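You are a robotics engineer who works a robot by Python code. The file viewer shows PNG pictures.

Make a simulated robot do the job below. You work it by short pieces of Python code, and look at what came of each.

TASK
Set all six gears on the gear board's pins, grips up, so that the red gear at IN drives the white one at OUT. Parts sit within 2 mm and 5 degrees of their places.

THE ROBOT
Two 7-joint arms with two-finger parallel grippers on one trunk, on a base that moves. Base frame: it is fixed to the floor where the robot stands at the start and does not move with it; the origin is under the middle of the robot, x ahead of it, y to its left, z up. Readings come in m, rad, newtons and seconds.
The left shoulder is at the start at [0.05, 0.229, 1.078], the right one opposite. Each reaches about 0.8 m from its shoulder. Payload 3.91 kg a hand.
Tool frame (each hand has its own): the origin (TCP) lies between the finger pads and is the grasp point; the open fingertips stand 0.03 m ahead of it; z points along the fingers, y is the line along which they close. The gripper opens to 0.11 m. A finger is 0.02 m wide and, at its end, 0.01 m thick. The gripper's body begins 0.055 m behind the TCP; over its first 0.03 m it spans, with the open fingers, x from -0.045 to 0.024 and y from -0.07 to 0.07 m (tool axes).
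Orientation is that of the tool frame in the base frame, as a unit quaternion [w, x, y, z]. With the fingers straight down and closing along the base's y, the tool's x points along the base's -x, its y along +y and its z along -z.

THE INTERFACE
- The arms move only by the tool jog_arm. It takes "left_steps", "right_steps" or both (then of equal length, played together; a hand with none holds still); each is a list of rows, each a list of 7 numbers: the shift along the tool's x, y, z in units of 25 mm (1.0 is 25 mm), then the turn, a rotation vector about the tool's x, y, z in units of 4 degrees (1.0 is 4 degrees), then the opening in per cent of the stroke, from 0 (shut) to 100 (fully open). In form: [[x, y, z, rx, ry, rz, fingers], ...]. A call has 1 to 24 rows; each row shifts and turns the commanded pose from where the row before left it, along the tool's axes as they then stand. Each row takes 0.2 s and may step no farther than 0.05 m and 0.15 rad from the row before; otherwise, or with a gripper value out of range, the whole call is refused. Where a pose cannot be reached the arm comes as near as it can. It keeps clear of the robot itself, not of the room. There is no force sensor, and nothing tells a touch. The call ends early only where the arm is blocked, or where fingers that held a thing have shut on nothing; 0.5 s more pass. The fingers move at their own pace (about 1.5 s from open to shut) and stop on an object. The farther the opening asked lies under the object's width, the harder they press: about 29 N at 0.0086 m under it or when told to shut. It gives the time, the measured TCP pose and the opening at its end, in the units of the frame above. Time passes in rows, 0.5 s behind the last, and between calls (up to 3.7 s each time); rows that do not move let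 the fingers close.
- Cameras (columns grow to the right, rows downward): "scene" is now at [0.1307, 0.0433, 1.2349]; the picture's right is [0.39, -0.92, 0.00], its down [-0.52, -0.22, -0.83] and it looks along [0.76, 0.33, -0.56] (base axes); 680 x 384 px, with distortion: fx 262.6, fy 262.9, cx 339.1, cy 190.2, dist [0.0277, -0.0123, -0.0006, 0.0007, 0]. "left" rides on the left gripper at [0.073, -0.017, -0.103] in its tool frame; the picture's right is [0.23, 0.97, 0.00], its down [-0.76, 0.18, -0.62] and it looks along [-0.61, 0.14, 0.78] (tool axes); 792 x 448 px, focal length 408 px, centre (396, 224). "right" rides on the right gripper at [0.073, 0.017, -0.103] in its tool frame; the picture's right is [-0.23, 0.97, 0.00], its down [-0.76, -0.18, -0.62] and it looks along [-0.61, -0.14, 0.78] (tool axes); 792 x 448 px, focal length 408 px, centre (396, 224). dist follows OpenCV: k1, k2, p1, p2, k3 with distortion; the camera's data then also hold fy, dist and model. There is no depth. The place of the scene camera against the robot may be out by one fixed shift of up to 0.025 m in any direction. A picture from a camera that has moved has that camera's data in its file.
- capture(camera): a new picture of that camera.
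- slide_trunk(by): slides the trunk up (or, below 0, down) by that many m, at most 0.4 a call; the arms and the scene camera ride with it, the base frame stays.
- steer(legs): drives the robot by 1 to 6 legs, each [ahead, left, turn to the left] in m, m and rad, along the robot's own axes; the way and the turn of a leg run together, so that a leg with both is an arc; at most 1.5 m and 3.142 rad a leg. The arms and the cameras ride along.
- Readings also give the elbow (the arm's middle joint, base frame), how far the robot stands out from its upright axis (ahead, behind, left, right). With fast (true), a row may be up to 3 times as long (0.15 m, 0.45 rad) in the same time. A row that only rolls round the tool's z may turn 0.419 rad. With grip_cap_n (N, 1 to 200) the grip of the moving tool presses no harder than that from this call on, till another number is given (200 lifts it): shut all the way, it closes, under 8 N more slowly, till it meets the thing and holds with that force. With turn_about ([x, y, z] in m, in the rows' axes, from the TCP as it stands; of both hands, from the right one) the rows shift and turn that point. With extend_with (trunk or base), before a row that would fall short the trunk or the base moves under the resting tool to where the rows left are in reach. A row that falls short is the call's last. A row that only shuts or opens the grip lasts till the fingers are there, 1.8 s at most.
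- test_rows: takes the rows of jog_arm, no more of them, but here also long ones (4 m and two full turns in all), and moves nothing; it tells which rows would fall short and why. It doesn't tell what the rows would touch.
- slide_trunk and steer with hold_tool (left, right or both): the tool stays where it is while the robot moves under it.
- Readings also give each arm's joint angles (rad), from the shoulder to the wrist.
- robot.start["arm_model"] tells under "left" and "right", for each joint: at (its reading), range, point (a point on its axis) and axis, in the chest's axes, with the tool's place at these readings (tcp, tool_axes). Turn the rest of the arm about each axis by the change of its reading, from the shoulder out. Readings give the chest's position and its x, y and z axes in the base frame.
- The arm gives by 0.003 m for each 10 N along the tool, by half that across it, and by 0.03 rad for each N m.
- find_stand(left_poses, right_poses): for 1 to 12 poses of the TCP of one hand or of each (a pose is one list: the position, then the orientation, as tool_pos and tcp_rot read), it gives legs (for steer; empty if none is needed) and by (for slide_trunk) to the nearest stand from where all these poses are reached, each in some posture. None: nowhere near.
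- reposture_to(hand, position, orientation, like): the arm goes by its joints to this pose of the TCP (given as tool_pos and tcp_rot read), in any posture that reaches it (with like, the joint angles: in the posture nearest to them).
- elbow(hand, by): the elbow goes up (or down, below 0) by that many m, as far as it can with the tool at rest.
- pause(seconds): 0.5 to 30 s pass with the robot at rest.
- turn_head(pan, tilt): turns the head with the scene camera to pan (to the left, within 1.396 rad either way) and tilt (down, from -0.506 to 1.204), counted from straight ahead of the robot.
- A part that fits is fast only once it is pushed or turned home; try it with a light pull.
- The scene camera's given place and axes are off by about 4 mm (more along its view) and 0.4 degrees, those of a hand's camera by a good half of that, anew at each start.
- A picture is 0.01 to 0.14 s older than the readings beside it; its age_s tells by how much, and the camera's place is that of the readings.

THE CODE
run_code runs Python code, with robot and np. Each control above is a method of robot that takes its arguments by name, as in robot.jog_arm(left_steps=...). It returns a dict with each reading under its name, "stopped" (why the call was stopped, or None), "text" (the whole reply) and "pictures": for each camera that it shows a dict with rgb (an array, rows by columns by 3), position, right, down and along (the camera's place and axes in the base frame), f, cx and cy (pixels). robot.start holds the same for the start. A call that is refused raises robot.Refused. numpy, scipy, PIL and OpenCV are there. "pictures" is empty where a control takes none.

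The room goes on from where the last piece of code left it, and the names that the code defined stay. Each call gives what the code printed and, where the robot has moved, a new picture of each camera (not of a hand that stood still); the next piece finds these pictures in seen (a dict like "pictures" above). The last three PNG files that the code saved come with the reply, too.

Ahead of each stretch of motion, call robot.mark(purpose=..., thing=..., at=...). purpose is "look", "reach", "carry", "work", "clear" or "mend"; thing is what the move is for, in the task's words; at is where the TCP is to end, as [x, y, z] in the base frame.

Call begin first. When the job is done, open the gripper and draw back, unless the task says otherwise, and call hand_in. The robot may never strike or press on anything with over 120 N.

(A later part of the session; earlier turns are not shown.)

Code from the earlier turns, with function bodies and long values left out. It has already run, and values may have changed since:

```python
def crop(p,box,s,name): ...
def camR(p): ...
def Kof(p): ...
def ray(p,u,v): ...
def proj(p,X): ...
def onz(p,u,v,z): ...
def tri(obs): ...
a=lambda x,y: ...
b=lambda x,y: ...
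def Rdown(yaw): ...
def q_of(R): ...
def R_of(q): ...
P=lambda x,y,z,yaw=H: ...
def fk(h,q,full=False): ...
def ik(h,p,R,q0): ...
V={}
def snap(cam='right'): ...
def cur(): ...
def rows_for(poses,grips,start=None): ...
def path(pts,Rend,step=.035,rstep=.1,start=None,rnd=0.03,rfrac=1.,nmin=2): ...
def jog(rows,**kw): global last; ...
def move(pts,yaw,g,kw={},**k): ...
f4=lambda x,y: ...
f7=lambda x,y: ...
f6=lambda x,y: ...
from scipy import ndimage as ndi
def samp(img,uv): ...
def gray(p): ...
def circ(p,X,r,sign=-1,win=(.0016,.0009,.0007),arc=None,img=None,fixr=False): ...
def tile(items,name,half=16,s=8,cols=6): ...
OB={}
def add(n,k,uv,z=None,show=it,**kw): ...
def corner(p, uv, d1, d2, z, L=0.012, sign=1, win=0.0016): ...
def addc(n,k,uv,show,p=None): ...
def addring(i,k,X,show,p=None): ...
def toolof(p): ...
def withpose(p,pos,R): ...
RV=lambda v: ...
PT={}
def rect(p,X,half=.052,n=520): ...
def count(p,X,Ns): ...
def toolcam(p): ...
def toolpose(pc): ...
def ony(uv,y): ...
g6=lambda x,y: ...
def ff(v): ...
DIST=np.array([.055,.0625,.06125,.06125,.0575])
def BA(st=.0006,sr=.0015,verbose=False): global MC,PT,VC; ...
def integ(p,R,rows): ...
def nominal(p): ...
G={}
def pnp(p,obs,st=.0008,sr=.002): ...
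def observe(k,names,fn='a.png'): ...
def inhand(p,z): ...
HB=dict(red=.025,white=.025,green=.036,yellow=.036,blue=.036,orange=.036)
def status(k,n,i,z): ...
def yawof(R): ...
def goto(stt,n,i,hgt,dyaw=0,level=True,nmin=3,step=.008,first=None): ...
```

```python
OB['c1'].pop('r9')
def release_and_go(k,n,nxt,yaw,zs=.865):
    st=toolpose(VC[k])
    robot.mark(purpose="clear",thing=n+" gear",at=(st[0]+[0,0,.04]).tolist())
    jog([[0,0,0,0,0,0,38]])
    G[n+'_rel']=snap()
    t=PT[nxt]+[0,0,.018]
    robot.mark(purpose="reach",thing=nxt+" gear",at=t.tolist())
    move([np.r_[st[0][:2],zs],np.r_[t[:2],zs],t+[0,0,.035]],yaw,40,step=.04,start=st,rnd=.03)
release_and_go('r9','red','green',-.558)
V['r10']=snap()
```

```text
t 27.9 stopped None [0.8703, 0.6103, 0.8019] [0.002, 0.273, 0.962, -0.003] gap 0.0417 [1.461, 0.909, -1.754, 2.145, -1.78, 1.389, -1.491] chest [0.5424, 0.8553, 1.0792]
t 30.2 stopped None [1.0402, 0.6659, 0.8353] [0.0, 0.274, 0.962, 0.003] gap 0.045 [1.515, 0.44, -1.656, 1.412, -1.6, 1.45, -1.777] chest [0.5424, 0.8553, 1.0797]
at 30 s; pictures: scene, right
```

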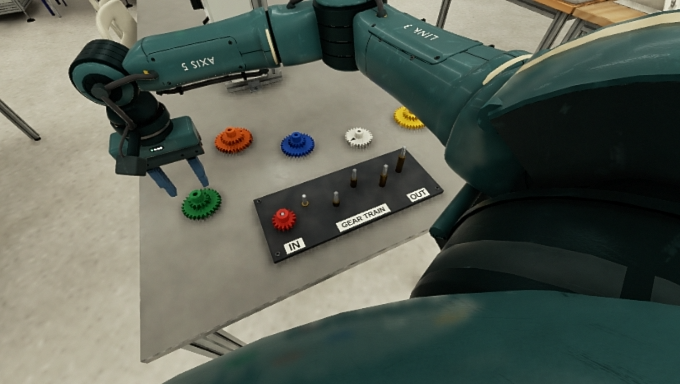

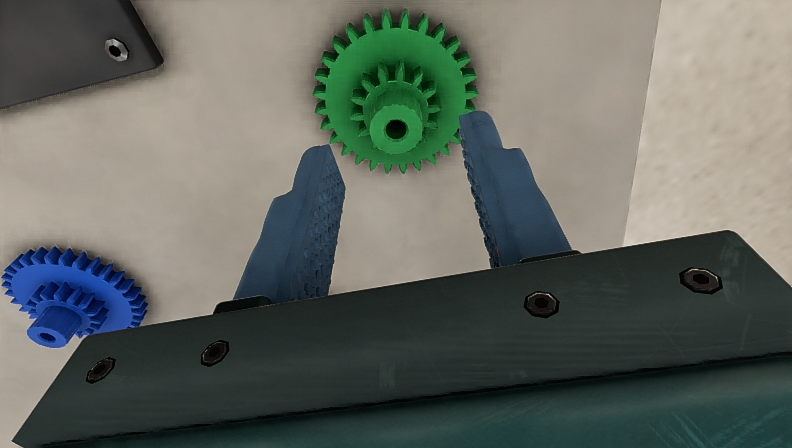

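```python
from scipy.optimize import minimize
V['r9b']=G['red_rel'];observe('r9b',['t2','c2','c3','Lgt0'],'c.png')
observe('r10',['sA','green','blue'],'c.png');BA();print(PT['green'],PT['blue'],toolpose(VC['r9b'])[0],toolpose(VC['r9'])[0])
NT=dict(red=(16,),green=(28,14),yellow=(36,17),blue=(32,15),orange=(34,20),white=(26,))
def outline(N,ph):
    rp=N*1.25;dr=np.linspace(-2.5,2.,8);hw=np.interp(dr,[-3,-1,0,1,2.25],[1.35,1.6,1.5,1.1,.4] if N<22 else [1.85,1.75,1.5,1.1,.45])
    r=rp+dr;sl=np.gradient(hw,r);rr=rp-2.95
    P_=np.r_[np.c_[r,hw],np.c_[r,-hw],[[rr*np.cos(t),rr*np.sin(t)] for t in np.pi/N*np.array([.7,.9,1.1,1.3])]]
    n=np.r_[np.c_[-sl,np.ones(8)],np.c_[-sl,-np.ones(8)],P_[-4:]];n/=np.linalg.norm(n,axis=1)[:,None]
    e=np.exp(1j*(ph+2*np.pi*np.arange(N)/N))[:,None];c=lambda A:((A[:,0]+1j*A[:,1])*e).ravel();v=lambda z:np.c_[z.real,z.imag,0*z.real]
    return v(c(P_))*1e-3,v(c(n))
def gfit(p,X,N,free=(0,1),arc=None,dirn=None):
    im=ndi.gaussian_filter(p['rgb'],(.6,.6,0));gy,gx=np.gradient(im,axis=(0,1));X=np.array(X,float)
    B=np.eye(3)[list(free)] if dirn is None else np.atleast_2d(dirn)
    def sc(v):
        Q,n=outline(N,v[0]/(N*1.25));w=1
        if arc: w=np.clip((np.cos(np.arctan2(Q[:,1],Q[:,0])-arc[0])-np.cos(arc[1]))*6,0,1)
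        Q=Q+X+v[1:]@B*1e-3;uv=proj(p,Q);t=proj(p,Q+np.cross([0,0,1],n)*1e-4)-uv;t/=np.linalg.norm(t,axis=1)[:,None]
        g=np.linalg.norm(samp(gx,uv)*t[:,1:]-samp(gy,uv)*t[:,:1],axis=1);return -np.mean(w*np.sqrt(g))/np.mean(w)
    ss=np.linspace(0,7.854,32,endpoint=False);vals=[sc(np.r_[s,np.zeros(len(B))]) for s in ss];v0=np.r_[ss[np.argmin(vals)],np.zeros(len(B))]
    o=minimize(sc,v0,method='Nelder-Mead',options=dict(initial_simplex=np.r_[[v0],v0+.4*np.eye(len(v0))],xatol=.01,fatol=1e-4))
    return dict(N=N,ph=o.x[0]/(N*1.25),X=X+o.x[1:]@B*1e-3,d=o.x[1:]@B,score=-o.fun,base=-np.mean(vals))
def show(p,fits,name,half=110,s=5,lab=''):
    pts=np.vstack([proj(p,outline(f['N'],f['ph'])[0]+f['X']) for f in fits]);tile([(lab,p,(pts.max(0)+pts.min(0))/2,pts)],name,half=half,s=s,cols=1)
    for f in fits: print(f['N'],'ph deg',round(np.degrees(f['ph']),2),'X',f['X'],'d',f['d'].round(2),'score',round(f['score'],2),round(f['base'],2))
fr=gfit(VC['r9b'],PT['c0']+[0,0,.010],16,(0,1,2));show(VC['r9b'],[fr],'a.png',half=80,s=6)
fs=[gfit(VC['r10'],PT['green']-[0,0,.026],28,(0,1,2)),gfit(VC['r10'],PT['green']-[0,0,.015],14,(0,1,2))];show(VC['r10'],fs,'b.png',half=95,s=6)
```

```text
cost 48.1 dof 132 mount [-2.28 -1.7   2.6  -3.83  0.5   3.53]
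r10 3 rms 0.03 dev [ 0.04 -0.28  0.2  -0.45 -0.08 -0.02] tcp-vis [1.37 0.16 0.58] []
r9b 4 rms 0.1 dev [ 0.55  0.06 -0.54 -0.25  1.62  0.27] tcp-vis [2.48 0.01 0.96] []
[1.0388 0.6647 0.7832] [0.9845 0.4193 0.7832] [0.8678 0.6103 0.8009] [0.8674 0.6089 0.8013]
16 ph deg 12.46 X [0.8668 0.6086 0.7682] d [ 0.41 -0.25 -0.46] score 4.65 2.99
28 ph deg 12.4 X [1.0392 0.6642 0.7552] d [ 0.41 -0.53 -1.93] score 5.03 3.24
14 ph deg 0.01 X [1.0393 0.6642 0.7656] d [ 0.49 -0.52 -2.53] score 4.05 2.7
at 30 s; pictures: c.png, a.png, b.png
```

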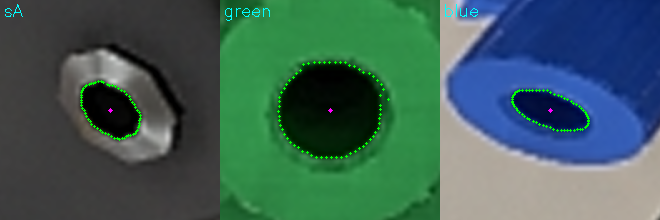

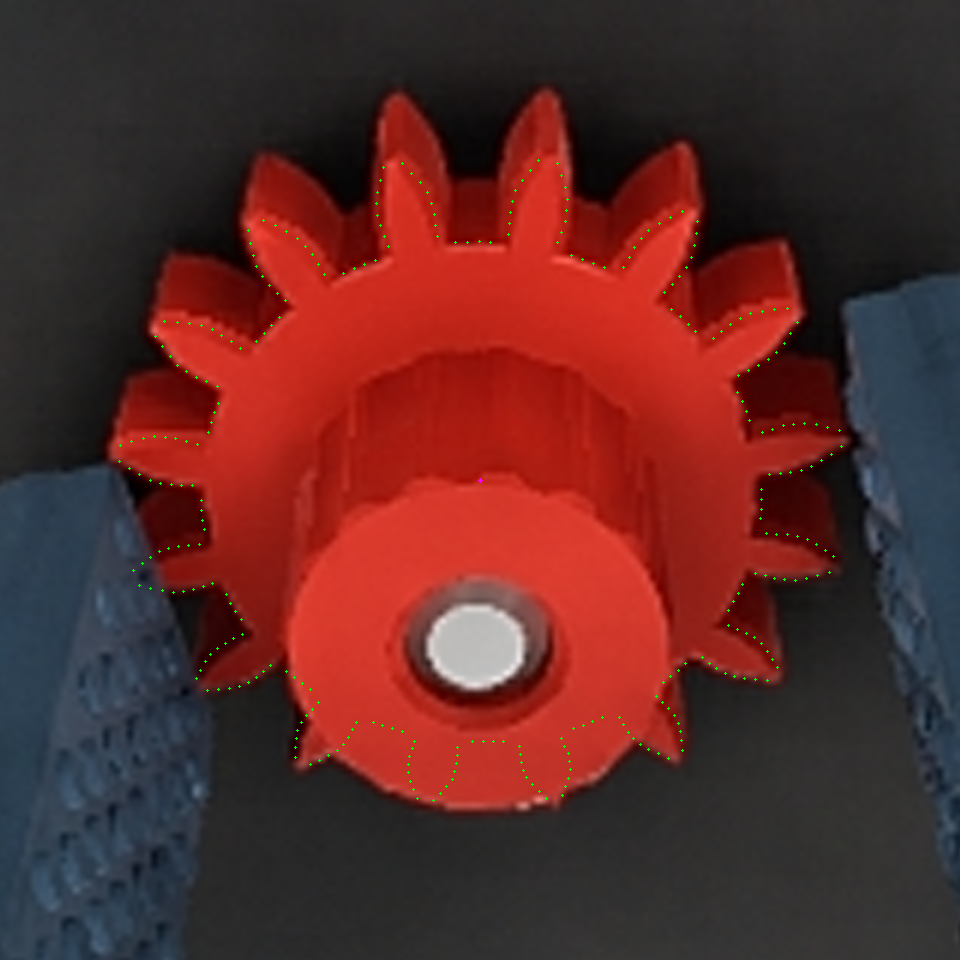

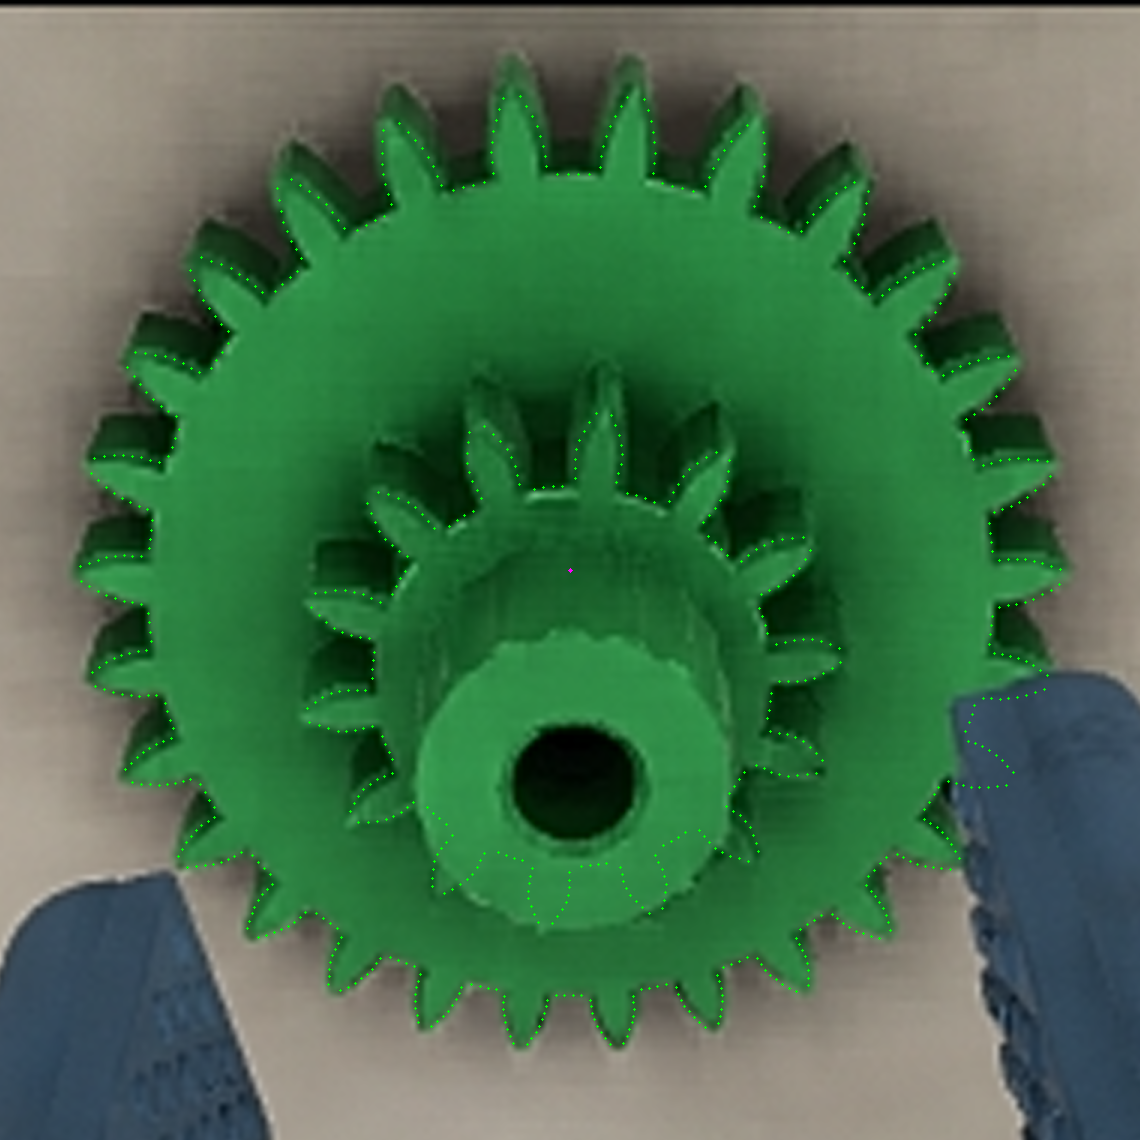

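```python
def descend(k,n,knew):
    st=toolpose(VC[k]);move([PT[n]+[0,0,.0175]],yawof(st[1]),36,step=.02,start=st,nmin=3)
    V[knew]=snap();observe(knew,[n],'c.png');BA()
    p,R=toolpose(VC[knew]);h=R.T@(PT[n]-p);print('in tool',h*1e3,'tilt',R[:2,2]*1e3);return h
h=descend('r10','green','r11')
if abs(h[0])<.003 and abs(h[1])<.003:
    jog([[0,0,0,0,0,0,0]]);G['green0']=snap();print(inhand(G['green0'],h[2]))
```

```text
t 31.1 stopped None [1.0396, 0.6643, 0.8021] [0.0, 0.274, 0.962, 0.003] gap 0.0398 [1.461, 0.431, -1.681, 1.389, -1.639, 1.396, -1.784] chest [0.5425, 0.8553, 1.0797]
cost 52.3 dof 134 mount [-2.27 -1.7   2.6  -3.9   0.48  3.7 ]
r9b 4 rms 0.09 dev [ 0.66  0.08 -0.54 -0.3   1.68  0.26] tcp-vis [ 2.36 -0.01  0.95] []
r11 1 rms 0.02 dev [-0.95 -0.27 -0.31  0.5  -0.74 -0.1 ] tcp-vis [ 1.19 -0.12  0.83] []
in tool [-0.4597  0.5761 18.1938] tilt [0.8792 3.1168]
t 32.4 stopped None [1.0395, 0.6644, 0.802] [0.0, 0.274, 0.962, 0.003] gap 0.0211 [1.461, 0.431, -1.681, 1.389, -1.641, 1.396, -1.784] chest [0.5424, 0.8553, 1.0797]
(array([-0.0006, -0.0003,  0.0182]), np.float64(0.004319603551048549), array([398.1385, 172.4956]))
at 32 s; pictures: scene, right, c.png
```

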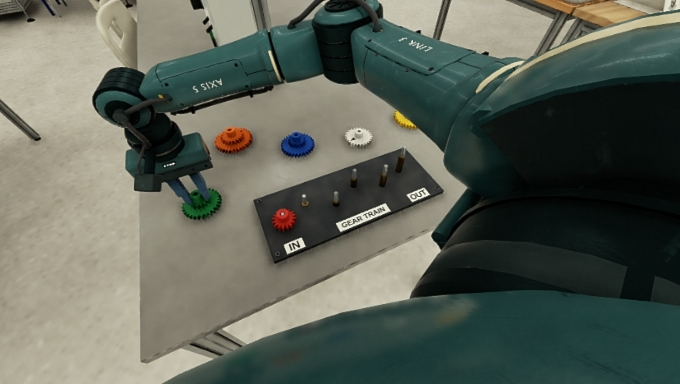

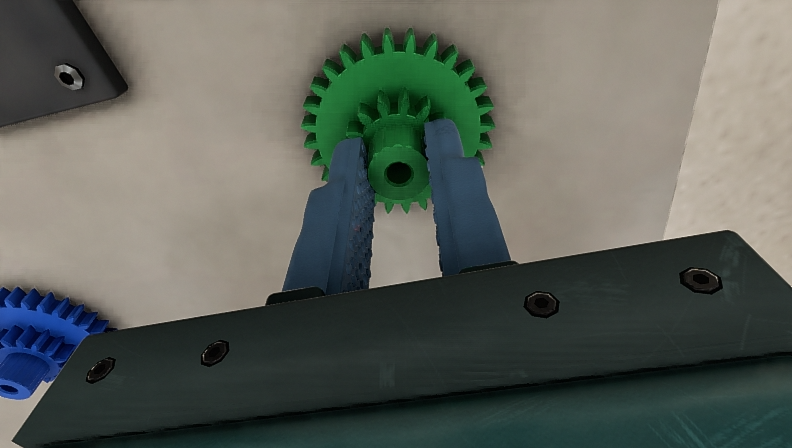

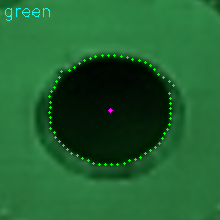

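```python
observe('r11',['green','sA'],'c.png');BA()
p,R=toolpose(VC['r11']);print(R.T@(PT['green']-p)*1e3)
wrap=lambda a:(a+np.pi)%(2*np.pi)-np.pi
def mesh_turn(fa,fb,i):
    d=PT[f'c{i}']-PT[f'c{i-1}'];al=np.arctan2(d[1],d[0])
    return -wrap(fa['N']*(fa['ph']-al)+fb['N']*(fb['ph']-al-np.pi)-np.pi)/fb['N']
def heldfit(pc,n,z):
    p,R=toolpose(pc);h=inhand(pc,z)[0];X=p+R@(h+[0,0,HB[n]-.0095]);f=gfit(pc,X,NT[n][0],(0,1,2));print('wheel in tool',R.T@(f['X']-p)*1e3,'expected',R.T@(X-p)*1e3);return f
def carry(n,i,fa,z,zs,yaw0=-.558,hgt=.034):
    pc=nominal(G[n+'0']);st=toolpose(pc);f=heldfit(pc,n,z);f['ph']+=yaw0-yawof(st[1]);yaw=yaw0+mesh_turn(fa,f,i);print('yaw',yaw)
    t=PT[f'c{i}']-Rdown(yaw)@(inhand(pc,z)[0]+[0,0,HB[n]])
    robot.mark(purpose="carry",thing=n+" gear",at=t.tolist())
    move([np.r_[st[0][:2],zs],np.r_[t[:2],zs],t+[0,0,hgt]],yaw,0,step=.035,start=st,rnd=.025)
carry('green',1,fr,.0177,.89)
V['r12']=snap()
```

```text
cost 52.7 dof 136 mount [-2.27 -1.71  2.6  -3.88  0.51  3.75]
r9b 4 rms 0.09 dev [ 0.67  0.07 -0.53 -0.31  1.68  0.24] tcp-vis [ 2.36 -0.    0.94] []
r11 2 rms 0.02 dev [-0.97 -0.24 -0.33  0.57 -0.82  0.62] tcp-vis [ 1.21 -0.15  0.85] []
[-0.4935  0.568  18.242 ]
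wheel in tool [-0.9373 -0.3051 45.1768] expected [-0.2904 -0.2286 44.2   ]
yaw -0.54889119230195
t 35.3 stopped None [0.8592, 0.5542, 0.8473] [-0.001, 0.27, 0.963, 0.0] gap 0.021 [1.534, 1.114, -1.679, 2.187, -1.662, 1.468, -1.684] chest [0.5424, 0.8552, 1.0788]
at 35 s; pictures: scene, right, c.png
```

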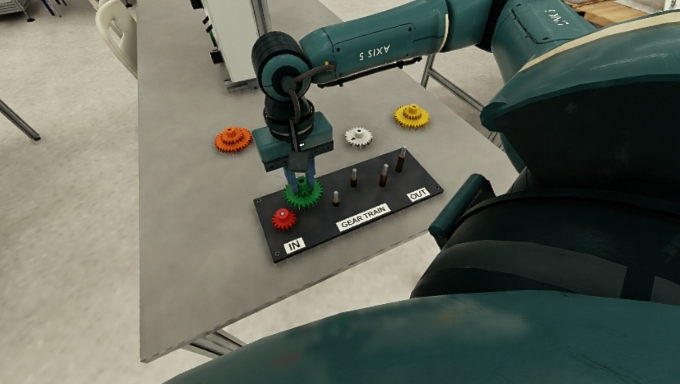

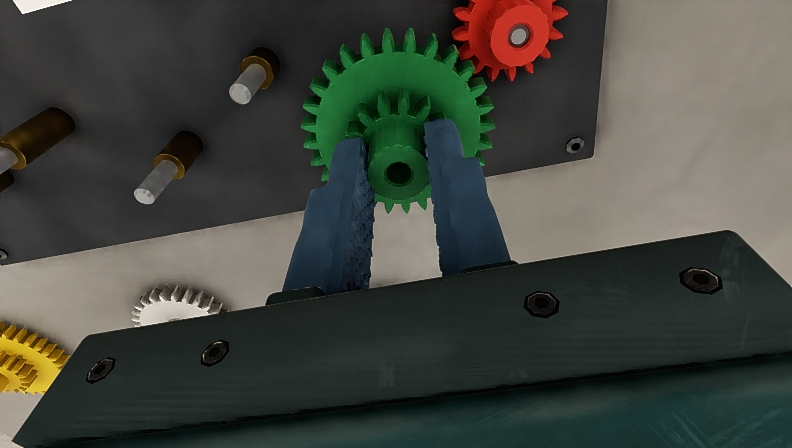

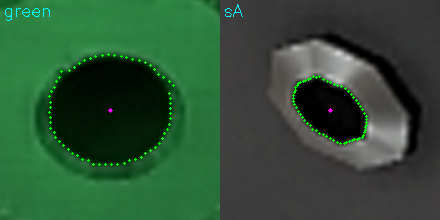

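```python
observe('r12',['t2','t3','c2','c3','sA'],'c.png');BA();stt=status('r12','green',1,.0177)
fr2=gfit(VC['r12'],PT['c0']+[0,0,.0095],16,(0,1),arc=(-.3,1.7));fb=heldfit(VC['r12'],'green',.0177)
show(VC['r12'],[fr2,fb],'a.png',half=140,s=4);print(np.degrees([mesh_turn(fr,fb,1),mesh_turn(fr2,fb,1)]))
```

```text
cost 56.7 dof 146 mount [-2.27 -1.7   2.6  -3.9   0.46  3.74]
r11 2 rms 0.02 dev [-0.98 -0.19 -0.39  0.63 -0.78  0.67] tcp-vis [ 1.23 -0.21  0.92] []
r12 5 rms 0.06 dev [ 0.26 -0.4   0.82 -0.8  -0.69  0.11] tcp-vis [ 1.14 -0.63  1.65] []
tcp [0.8581 0.5548 0.8457] tilt mrad [-4.0527 -0.9895] in hand [-0.3379 -0.1484 17.7   ] 4.225 [398.4021 172.5698] bottom - seat mm [-0.7699  0.0322 33.3832]
wheel in tool [-0.5805 -0.3365 44.9181] expected [-0.3379 -0.1484 44.2   ]
16 ph deg 12.72 X [0.8671 0.6091 0.768 ] d [0.56 0.23 0.  ] score 5.89 3.36
28 ph deg 0.18 X [0.8582 0.5542 0.8007] d [ 0.11 -0.29 -0.72] score 4.55 2.7
[-0.6255 -0.7753]
at 35 s; pictures: c.png, a.png
```

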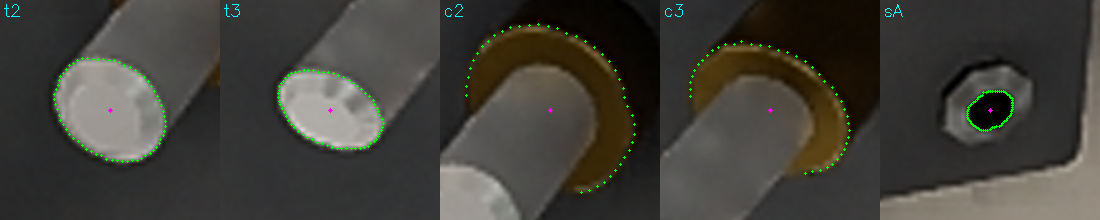

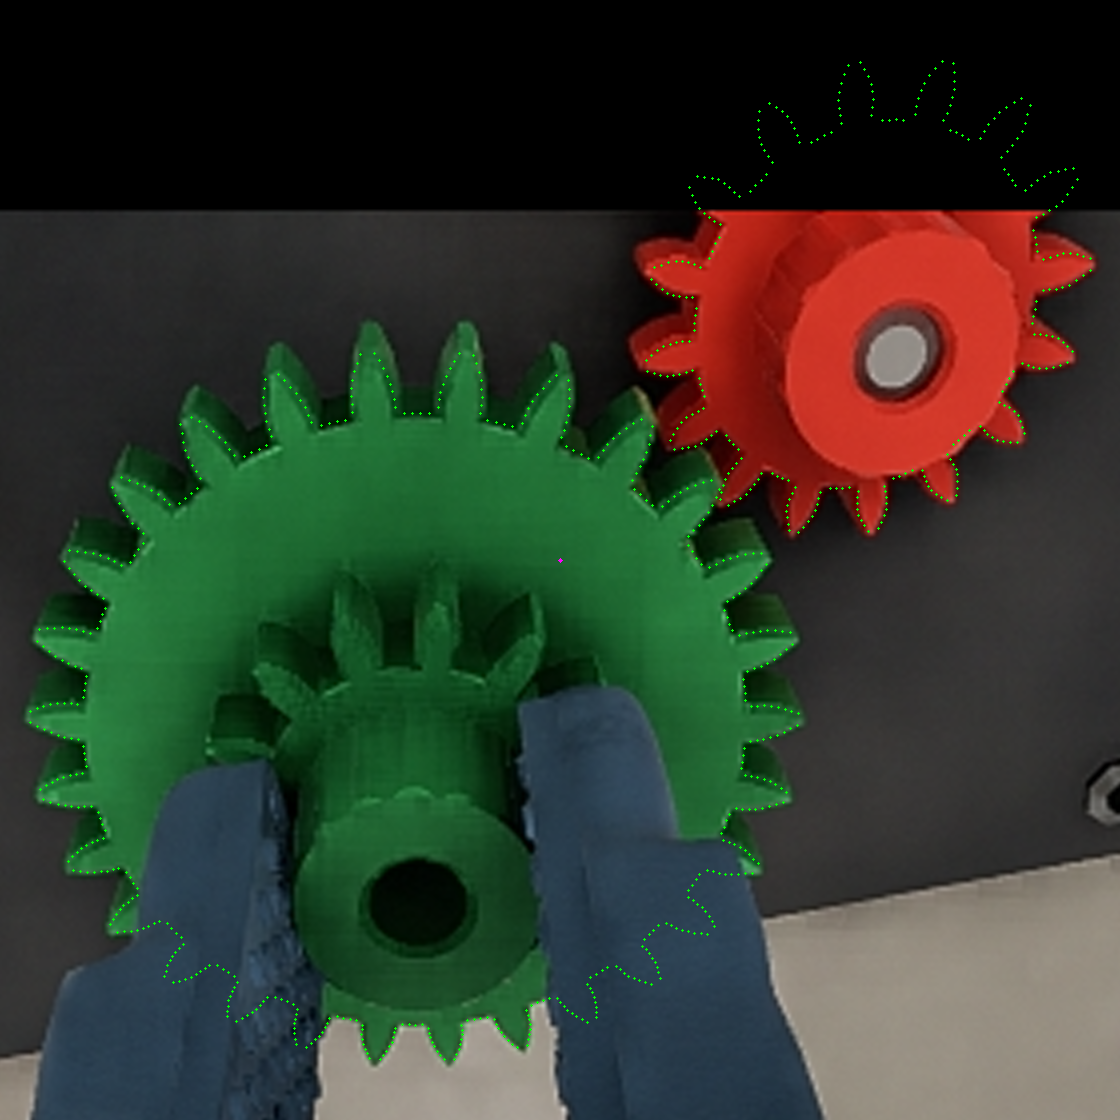

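```python
goto(stt,'green',1,.0195,dyaw=np.radians(-.7),level=False,first=.005,nmin=4)
V['r13']=snap();observe('r13',['t2','t3','c2','c3','sA'],'c.png');BA();stt=status('r13','green',1,.0177)
fb=heldfit(VC['r13'],'green',.0177);print(np.degrees([mesh_turn(fr,fb,1),mesh_turn(fr2,fb,1)]))
```

```text
t 36.4 stopped None [0.8608, 0.5541, 0.8333] [-0.004, 0.274, 0.962, 0.0] gap 0.021 [1.508, 1.107, -1.691, 2.171, -1.688, 1.445, -1.679] chest [0.5423, 0.8553, 1.0788]
cost 66.2 dof 156 mount [-2.27 -1.72  2.59 -3.85  0.62  3.58]
r12 5 rms 0.06 dev [ 0.34 -0.31  0.79 -0.92 -0.77  0.43] tcp-vis [ 1.06 -0.7   1.67] []
r13 5 rms 0.09 dev [-0.87 -0.98  0.23  0.68  0.18 -1.85] tcp-vis [ 1.52 -0.86  0.22] []
tcp [0.8593 0.555  0.8331] tilt mrad [-7.3692 -0.744 ] in hand [-0.3311 -0.16   17.7   ] 4.237 [398.3703 172.5583] bottom - seat mm [ 0.1766  0.0835 20.8198]
wheel in tool [-0.6195 -0.3594 44.9551] expected [-0.3311 -0.16   44.2   ]
[-0.0899 -0.2397]
at 36 s; pictures: scene, right, c.png
```

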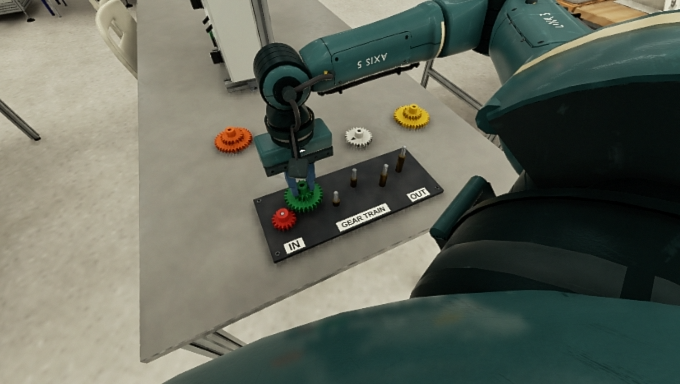

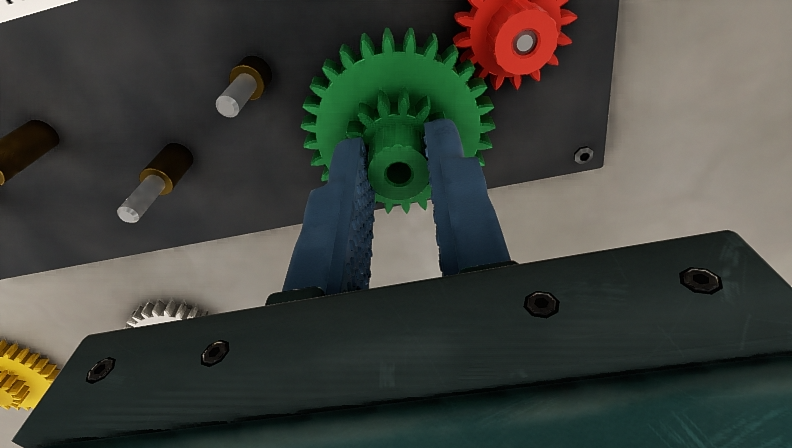

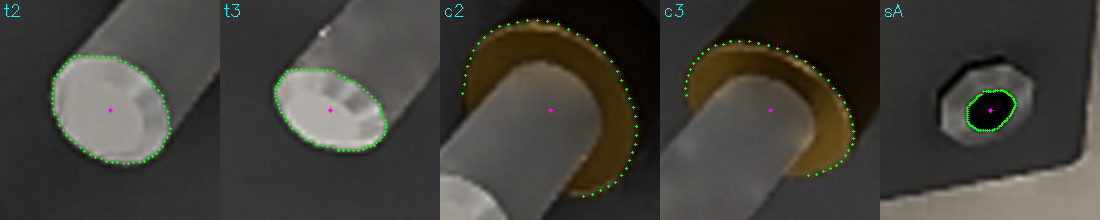

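```python
goto(stt,'green',1,.0007,level=False,nmin=5)
V['r14']=snap();observe('r14',['t2','t3','c2','c3','sA'],'c.png');BA();stt=status('r14','green',1,.0177)
fb=heldfit(VC['r14'],'green',.0177);print(np.degrees([mesh_turn(fr,fb,1),mesh_turn(fr2,fb,1)]))
crop(V['r14'],(290,0,610,220),4,'a.png')
```

```text
t 37.8 stopped None [0.8601, 0.5543, 0.8152] [-0.003, 0.274, 0.962, -0.002] gap 0.021 [1.468, 1.096, -1.712, 2.159, -1.737, 1.41, -1.674] chest [0.5422, 0.8552, 1.0788]
cost 70.3 dof 166 mount [-2.24 -1.74  2.6  -4.03  0.77  3.62]
r13 5 rms 0.08 dev [-0.81 -0.99  0.14  0.68  0.13 -1.87] tcp-vis [ 1.46 -0.84  0.31] []
r14 5 rms 0.07 dev [-0.62  0.1   0.75 -0.29 -0.05  0.21] tcp-vis [ 0.92 -0.63  0.47] []
tcp [0.8592 0.5549 0.8147] tilt mrad [-6.1776 -2.0439] in hand [-0.3335 -0.1561 17.7   ] 4.23 [398.3917 172.567 ] bottom - seat mm [ 0.0873 -0.0031  2.5471]
wheel in tool [-1.0126 -0.3511 45.5162] expected [-0.3335 -0.1561 44.2   ]
[-0.251  -0.4008]
at 38 s; pictures: scene, right, c.png, a.png
```

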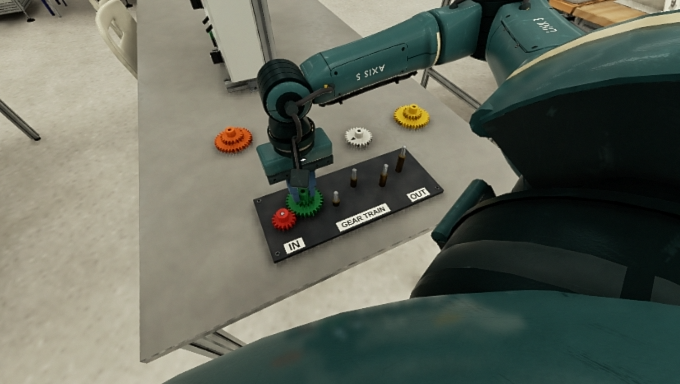

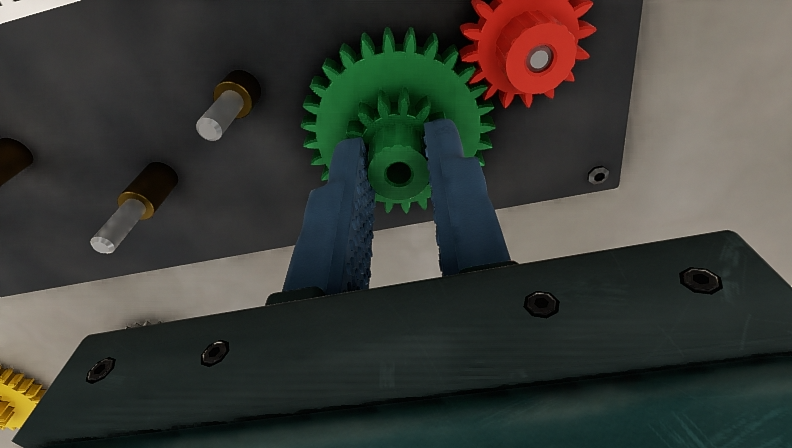

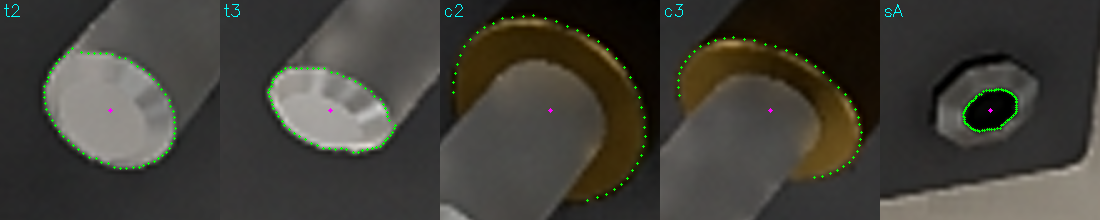

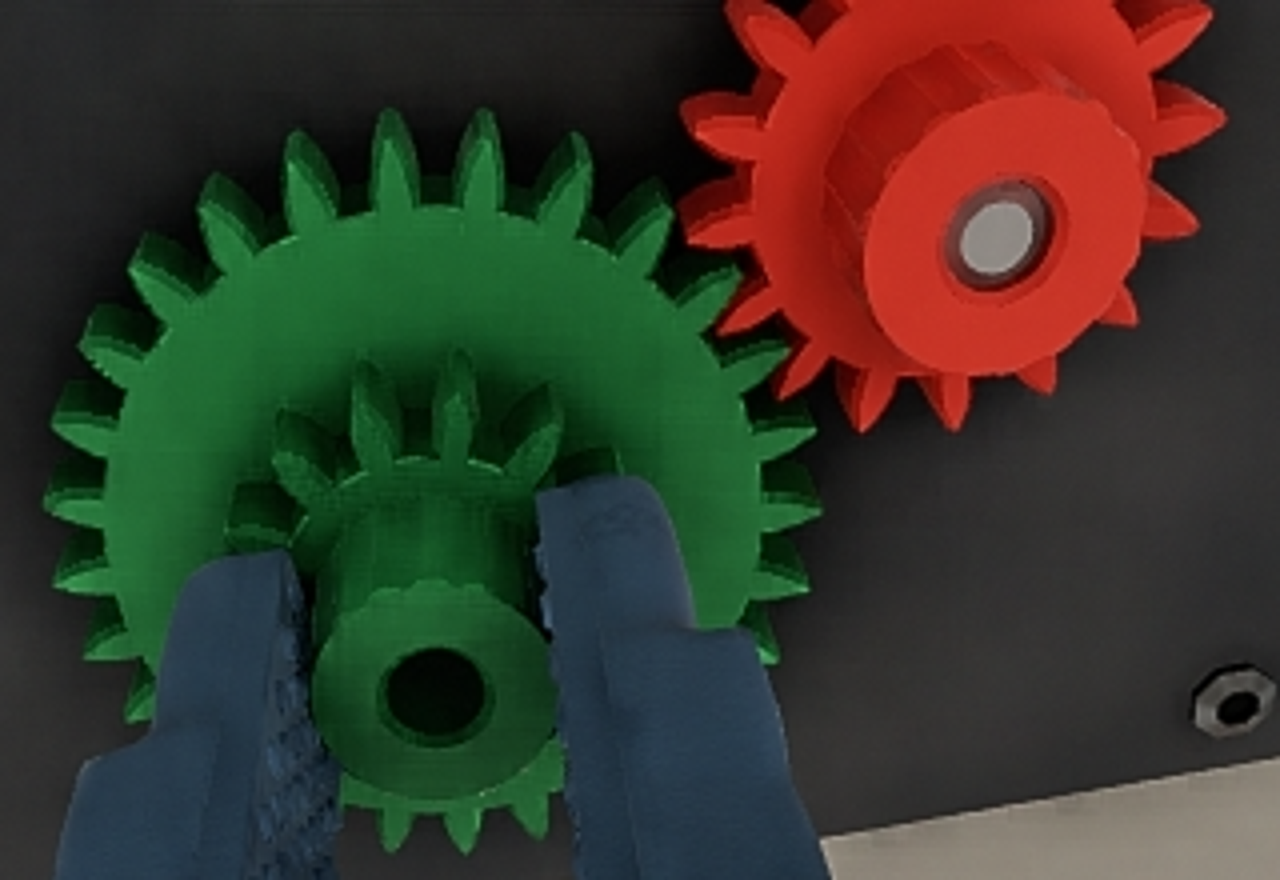

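```python
def seat_release(n,k,mm,names):
    if mm>0: jog([[0,0,mm/25,0,0,0,0]])
    G[n+'_seat']=snap()
    robot.mark(purpose="clear",thing=n+" gear",at=(cur()[0]+[0,0,.04]).tolist())
    jog([[0,0,0,0,0,0,38]])
    V[k+'a']=G[n+'_seat'];V[k]=snap();observe(k+'a',names,'c.png');observe(k,names,'c.png');BA()
def boreheight(k,i):
    pc=VC[k];X=PT[f'c{i}']+[0,0,.025 if i in(0,5) else .036];o=circ(pc,X,.0043,1,img=pc['rgb'].max(2),win=(.003,.0015,.0008))
    c,d=ray(pc,*o[2]);t=(X-c)[:2]@d[:2]/(d[:2]@d[:2]);return (c+t*d-PT[f'c{i}'])*1e3
seat_release('green','r15',2.2,['t2','t3','c2','c3','sA'])
status('r15a','green',1,.0177);print(toolpose(VC['r15'])[0])
for k in['r14','r15a','r15']: print(k,boreheight(k,1))
print('red',boreheight('r9b',0))
f0=gfit(VC['r15'],PT['c0']+[0,0,.0095],16,(0,1,2),arc=(-.3,2.2));f1=gfit(VC['r15'],PT['c1']+[0,0,.0095],28,(0,1,2));fp=gfit(VC['r15'],PT['c1']+[0,0,.0205],14,(0,1,2))
show(VC['r15'],[f0,f1,fp],'a.png',half=150,s=4)
```

```text
t 38.2 stopped None [0.86, 0.5541, 0.8147] [-0.004, 0.274, 0.962, -0.002] gap 0.021 [1.464, 1.096, -1.714, 2.157, -1.738, 1.407, -1.676] chest [0.5422, 0.8553, 1.0788]
t 39.0 stopped None [0.862, 0.5536, 0.8136] [-0.004, 0.274, 0.962, -0.002] gap 0.0419 [1.463, 1.093, -1.714, 2.15, -1.74, 1.405, -1.679] chest [0.5424, 0.8553, 1.0788]
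cost 75.6 dof 186 mount [-2.22 -1.74  2.62 -4.22  0.76  3.8 ]
r15a 5 rms 0.06 dev [-0.29  0.37  0.26 -0.47 -0.93  1.55] tcp-vis [ 0.76 -0.73  1.62] []
r15 5 rms 0.03 dev [ 0.25  0.1  -0.18 -0.16  0.22  1.37] tcp-vis [ 1.24 -0.99  1.63] []
tcp [0.8592 0.5548 0.8131] tilt mrad [-8.1228 -1.0419] in hand [-0.3042 -0.159  17.7   ] 4.239 [398.3656 172.5026] bottom - seat mm [0.012  0.0011 0.8953]
[0.8608 0.5546 0.812 ]
r14 [ 0.1932  0.1958 38.793 ]
r15a [ 0.168   0.17   37.2056]
r15 [ 0.0165  0.0162 36.518 ]
red [ 0.0647  0.0625 25.7079]
16 ph deg 12.67 X [0.867  0.6091 0.7682] d [0.4  0.12 0.19] score 5.29 3.08
28 ph deg 12.03 X [0.8593 0.5542 0.768 ] d [ 0.29 -0.23  0.  ] score 4.1 2.53
14 ph deg 23.9 X [0.8595 0.5536 0.7777] d [ 0.5  -0.88 -1.33] score 3.14 2.09
at 39 s; pictures: scene, right, c.png, a.png
```

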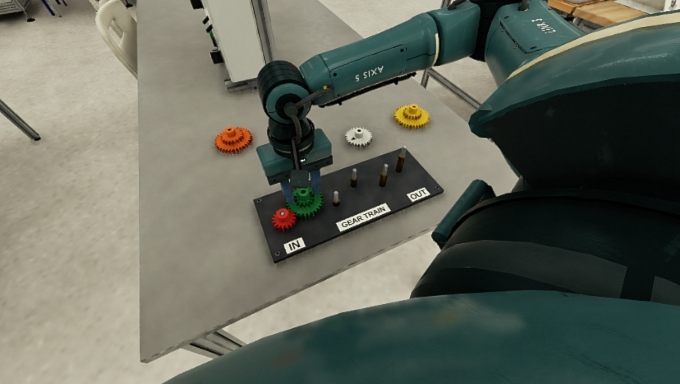

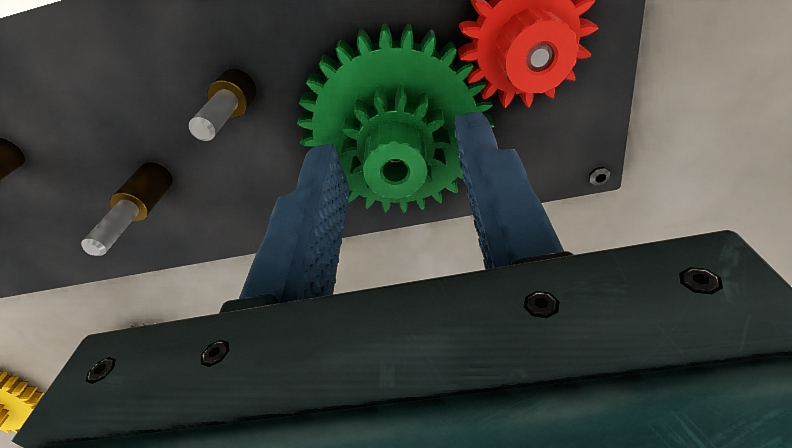

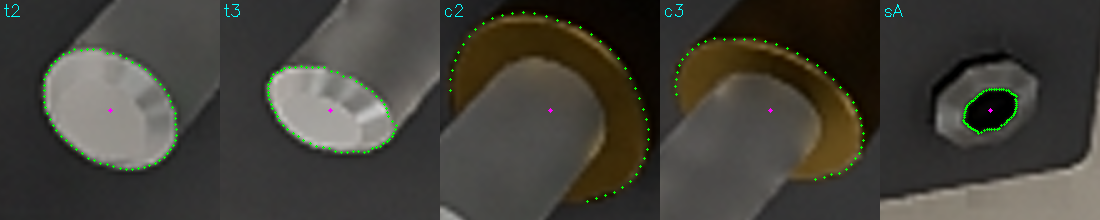

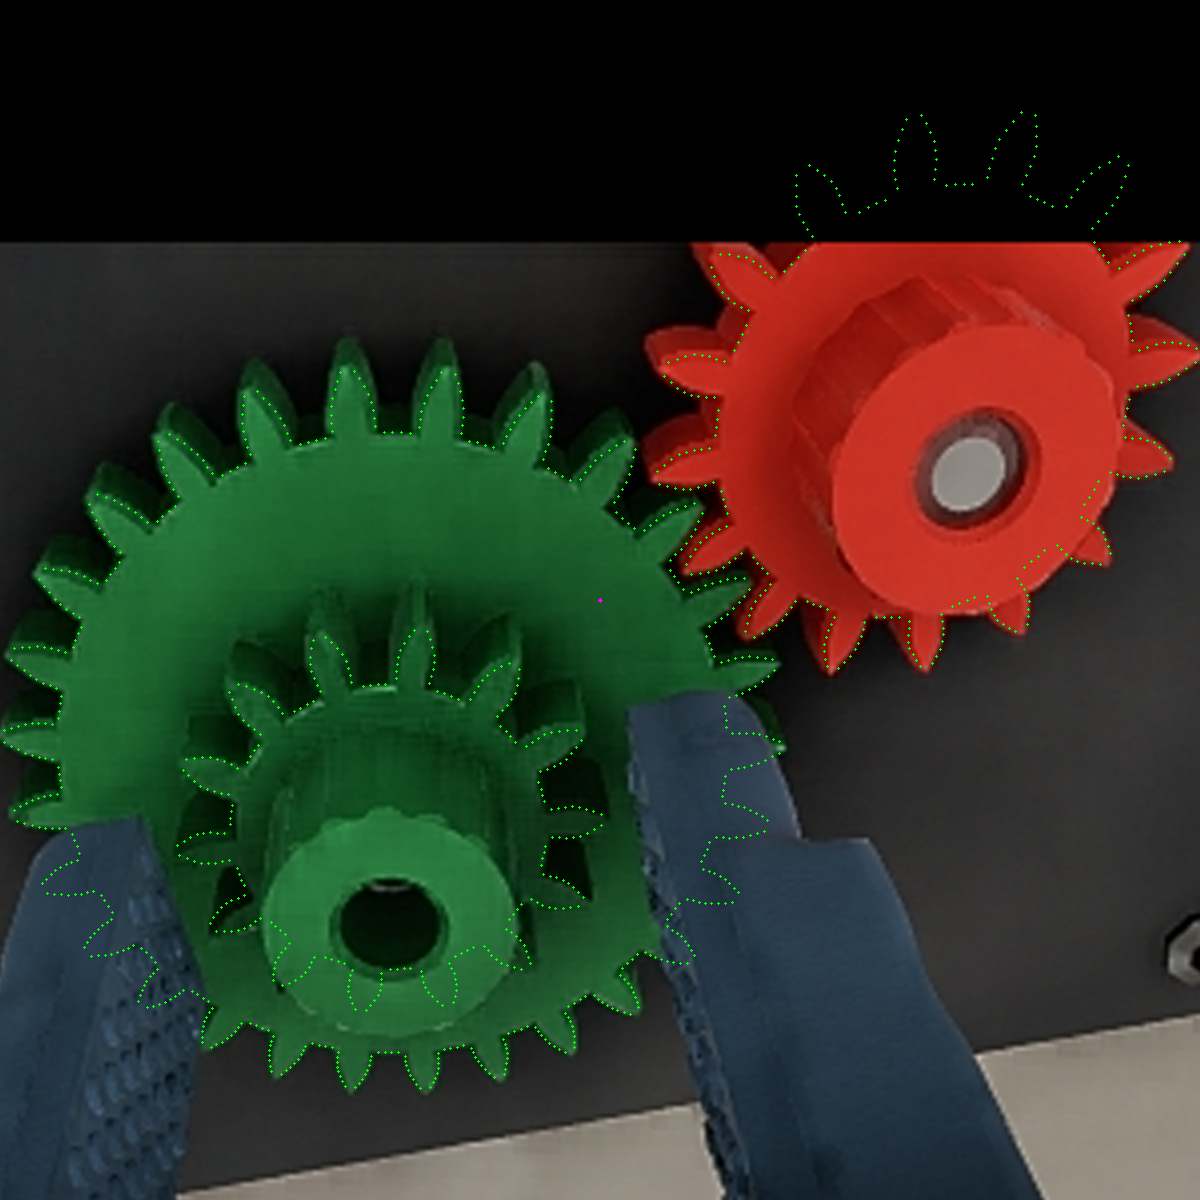

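```python
def go_next(k,nxt,yaw,zs=.885):
    st=toolpose(VC[k]);t=PT[nxt]+[0,0,.018]
    ps=path([np.r_[st[0][:2],zs],np.r_[t[:2],zs],t+[0,0,.035]],Rdown(yaw),step=.045,start=st,rnd=.035)
    rows=rows_for(ps,[40]*len(ps),st);tx=robot.test_rows(right_steps=rows)['text'];print(tx,t)
    if 'every row' in tx:
        robot.mark(purpose="reach",thing=nxt+" gear",at=t.tolist());jog(rows)
go_next('r15','yellow',-1.0)
V['r16']=snap()
```

```text
every row is in reach [0.7934 0.1649 0.8008]
t 42.4 stopped None [0.7915, 0.1626, 0.8337] [0.003, 0.482, 0.876, 0.001] gap 0.0447 [1.408, 1.529, -1.583, 1.239, -1.518, 1.398, -2.599] chest [0.5424, 0.8553, 1.0792]
at 42 s; pictures: scene, right
```

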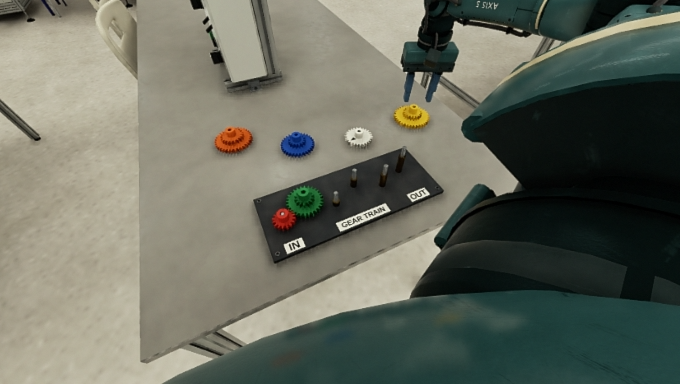

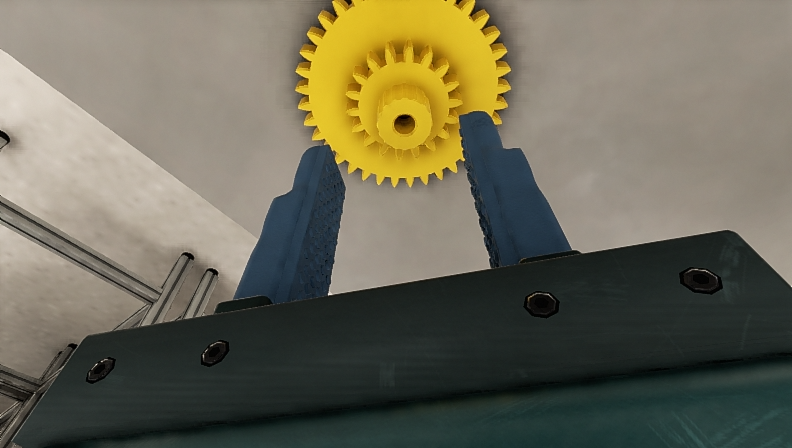

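```python
def lookgear(k,n,extra=[]):
    observe(k,[n]+extra,'c.png');BA();print(PT[n],toolpose(VC[k])[0])
    dz=[HB[n]-.009,.0165];fs=[]
    for N,d in zip(NT[n],dz):
        print(count(VC[k],PT[n]-[0,0,d],range(N-3,N+4)));fs.append(gfit(VC[k],PT[n]-[0,0,d],N,(0,1,2)))
    show(VC[k],fs,'a.png',half=120,s=4);return fs
FS={};FS['yellow']=lookgear('r16','yellow')
```

```text
cost 76.1 dof 188 mount [-2.23 -1.72  2.61 -4.16  0.64  3.91]
r15 5 rms 0.03 dev [ 0.24  0.1  -0.19 -0.15  0.23  1.37] tcp-vis [ 1.26 -1.    1.64] []
r16 1 rms 0.0 dev [ 0.09 -0.18  0.1  -0.23  0.03  0.01] tcp-vis [ 0.09 -0.09  1.43] []
[0.7933 0.1656 0.783 ] [0.7914 0.1627 0.8323]
[(26.5, 36.0, 4.3), (5.1, 37.0, -2.0), (3.5, 38.0, -0.4)]
[(17.5, 18.0, 4.4), (5.8, 19.0, -8.8), (4.9, 17.0, -1.5)]
36 ph deg 4.34 X [0.7934 0.1654 0.7557] d [ 0.11 -0.25 -0.36] score 5.87 3.67
17 ph deg 19.18 X [0.7918 0.169  0.7719] d [-1.46  3.38  5.36] score 3.88 2.58
at 42 s; pictures: c.png, a.png
```

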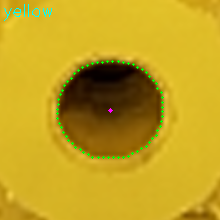

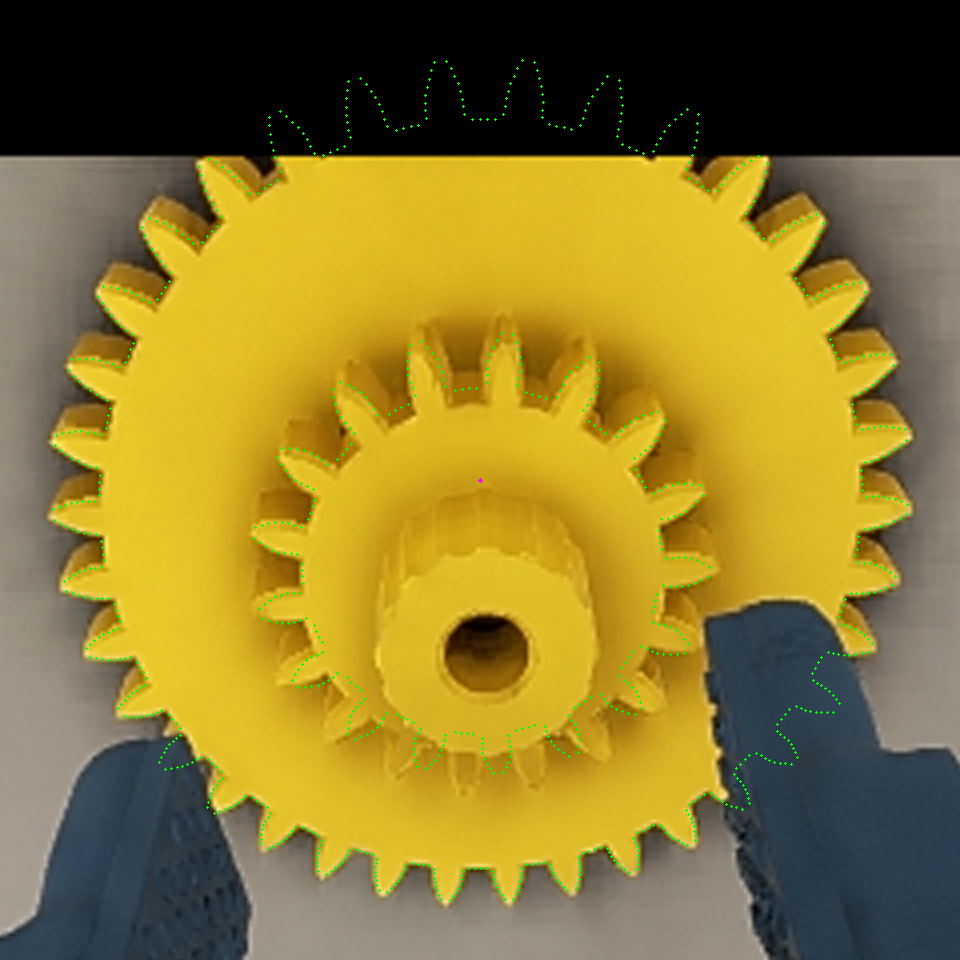

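```python
NT['yellow']=(36,18)
for k,n in [('r10','blue'),('r1','orange'),('r1','white')]:
    print(n,count(VC[k],PT[n]-[0,0,HB[n]-.009],range(22,40)),count(VC[k],PT[n]-[0,0,.0165],range(12,23)))
for N in(30,31,32): f=gfit(VC['r10'],PT['blue']-[0,0,.027],N);print(N,f['d'],f['score'])
show(VC['r10'],[gfit(VC['r10'],PT['blue']-[0,0,.027],31),gfit(VC['r10'],PT['blue']-[0,0,.0165],15)],'a.png',half=80,s=6)
import itertools
NT['blue']=(31,15)
for pm in itertools.permutations(['green','yellow','blue','orange']):
    s=['red',*pm,'white'];e=[NT[a_][-1]+NT[b_][0] for a_,b_ in zip(s,s[1:])]-DIST/.00125
    if abs(e).max()<2.5: print(s,e)
```

```text
blue [(13.5, 31.0, 3.7), (9.4, 30.0, 0.5), (6.4, 32.0, -4.7)] [(11.8, 14.0, -5.1), (9.4, 15.0, 1.5), (5.5, 13.0, -11.6)]
orange [(15.6, 34.0, 4.6), (10.2, 33.0, 0.4), (5.2, 22.0, 3.8)] [(12.3, 20.0, 8.0), (12.0, 19.0, 0.6), (3.3, 18.0, -8.1)]
white [(29.1, 26.0, 3.3), (12.7, 25.0, 0.6), (6.1, 27.0, -2.8)] [(4.2, 15.0, 11.2), (3.8, 18.0, 1.9), (3.2, 16.0, -9.7)]
30 [-0.9339  0.9161  0.    ] 4.653883231697324
31 [-0.3356 -0.5027  0.    ] 4.95490219073113
32 [ 0.9054 -1.6367  0.    ] 4.441656219772776
31 ph deg 3.34 X [0.9845 0.4188 0.756 ] d [-0.34 -0.5   0.  ] score 4.95 3.74
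15 ph deg 0.42 X [0.9844 0.4178 0.7665] d [-0.43 -1.52  0.  ] score 4.52 3.32
['red', 'green', 'yellow', 'blue', 'orange', 'white'] [0. 0. 0. 0. 0.]
['red', 'green', 'orange', 'blue', 'yellow', 'white'] [ 0. -2.  2.  2. -2.]
at 42 s; pictures: a.png
```

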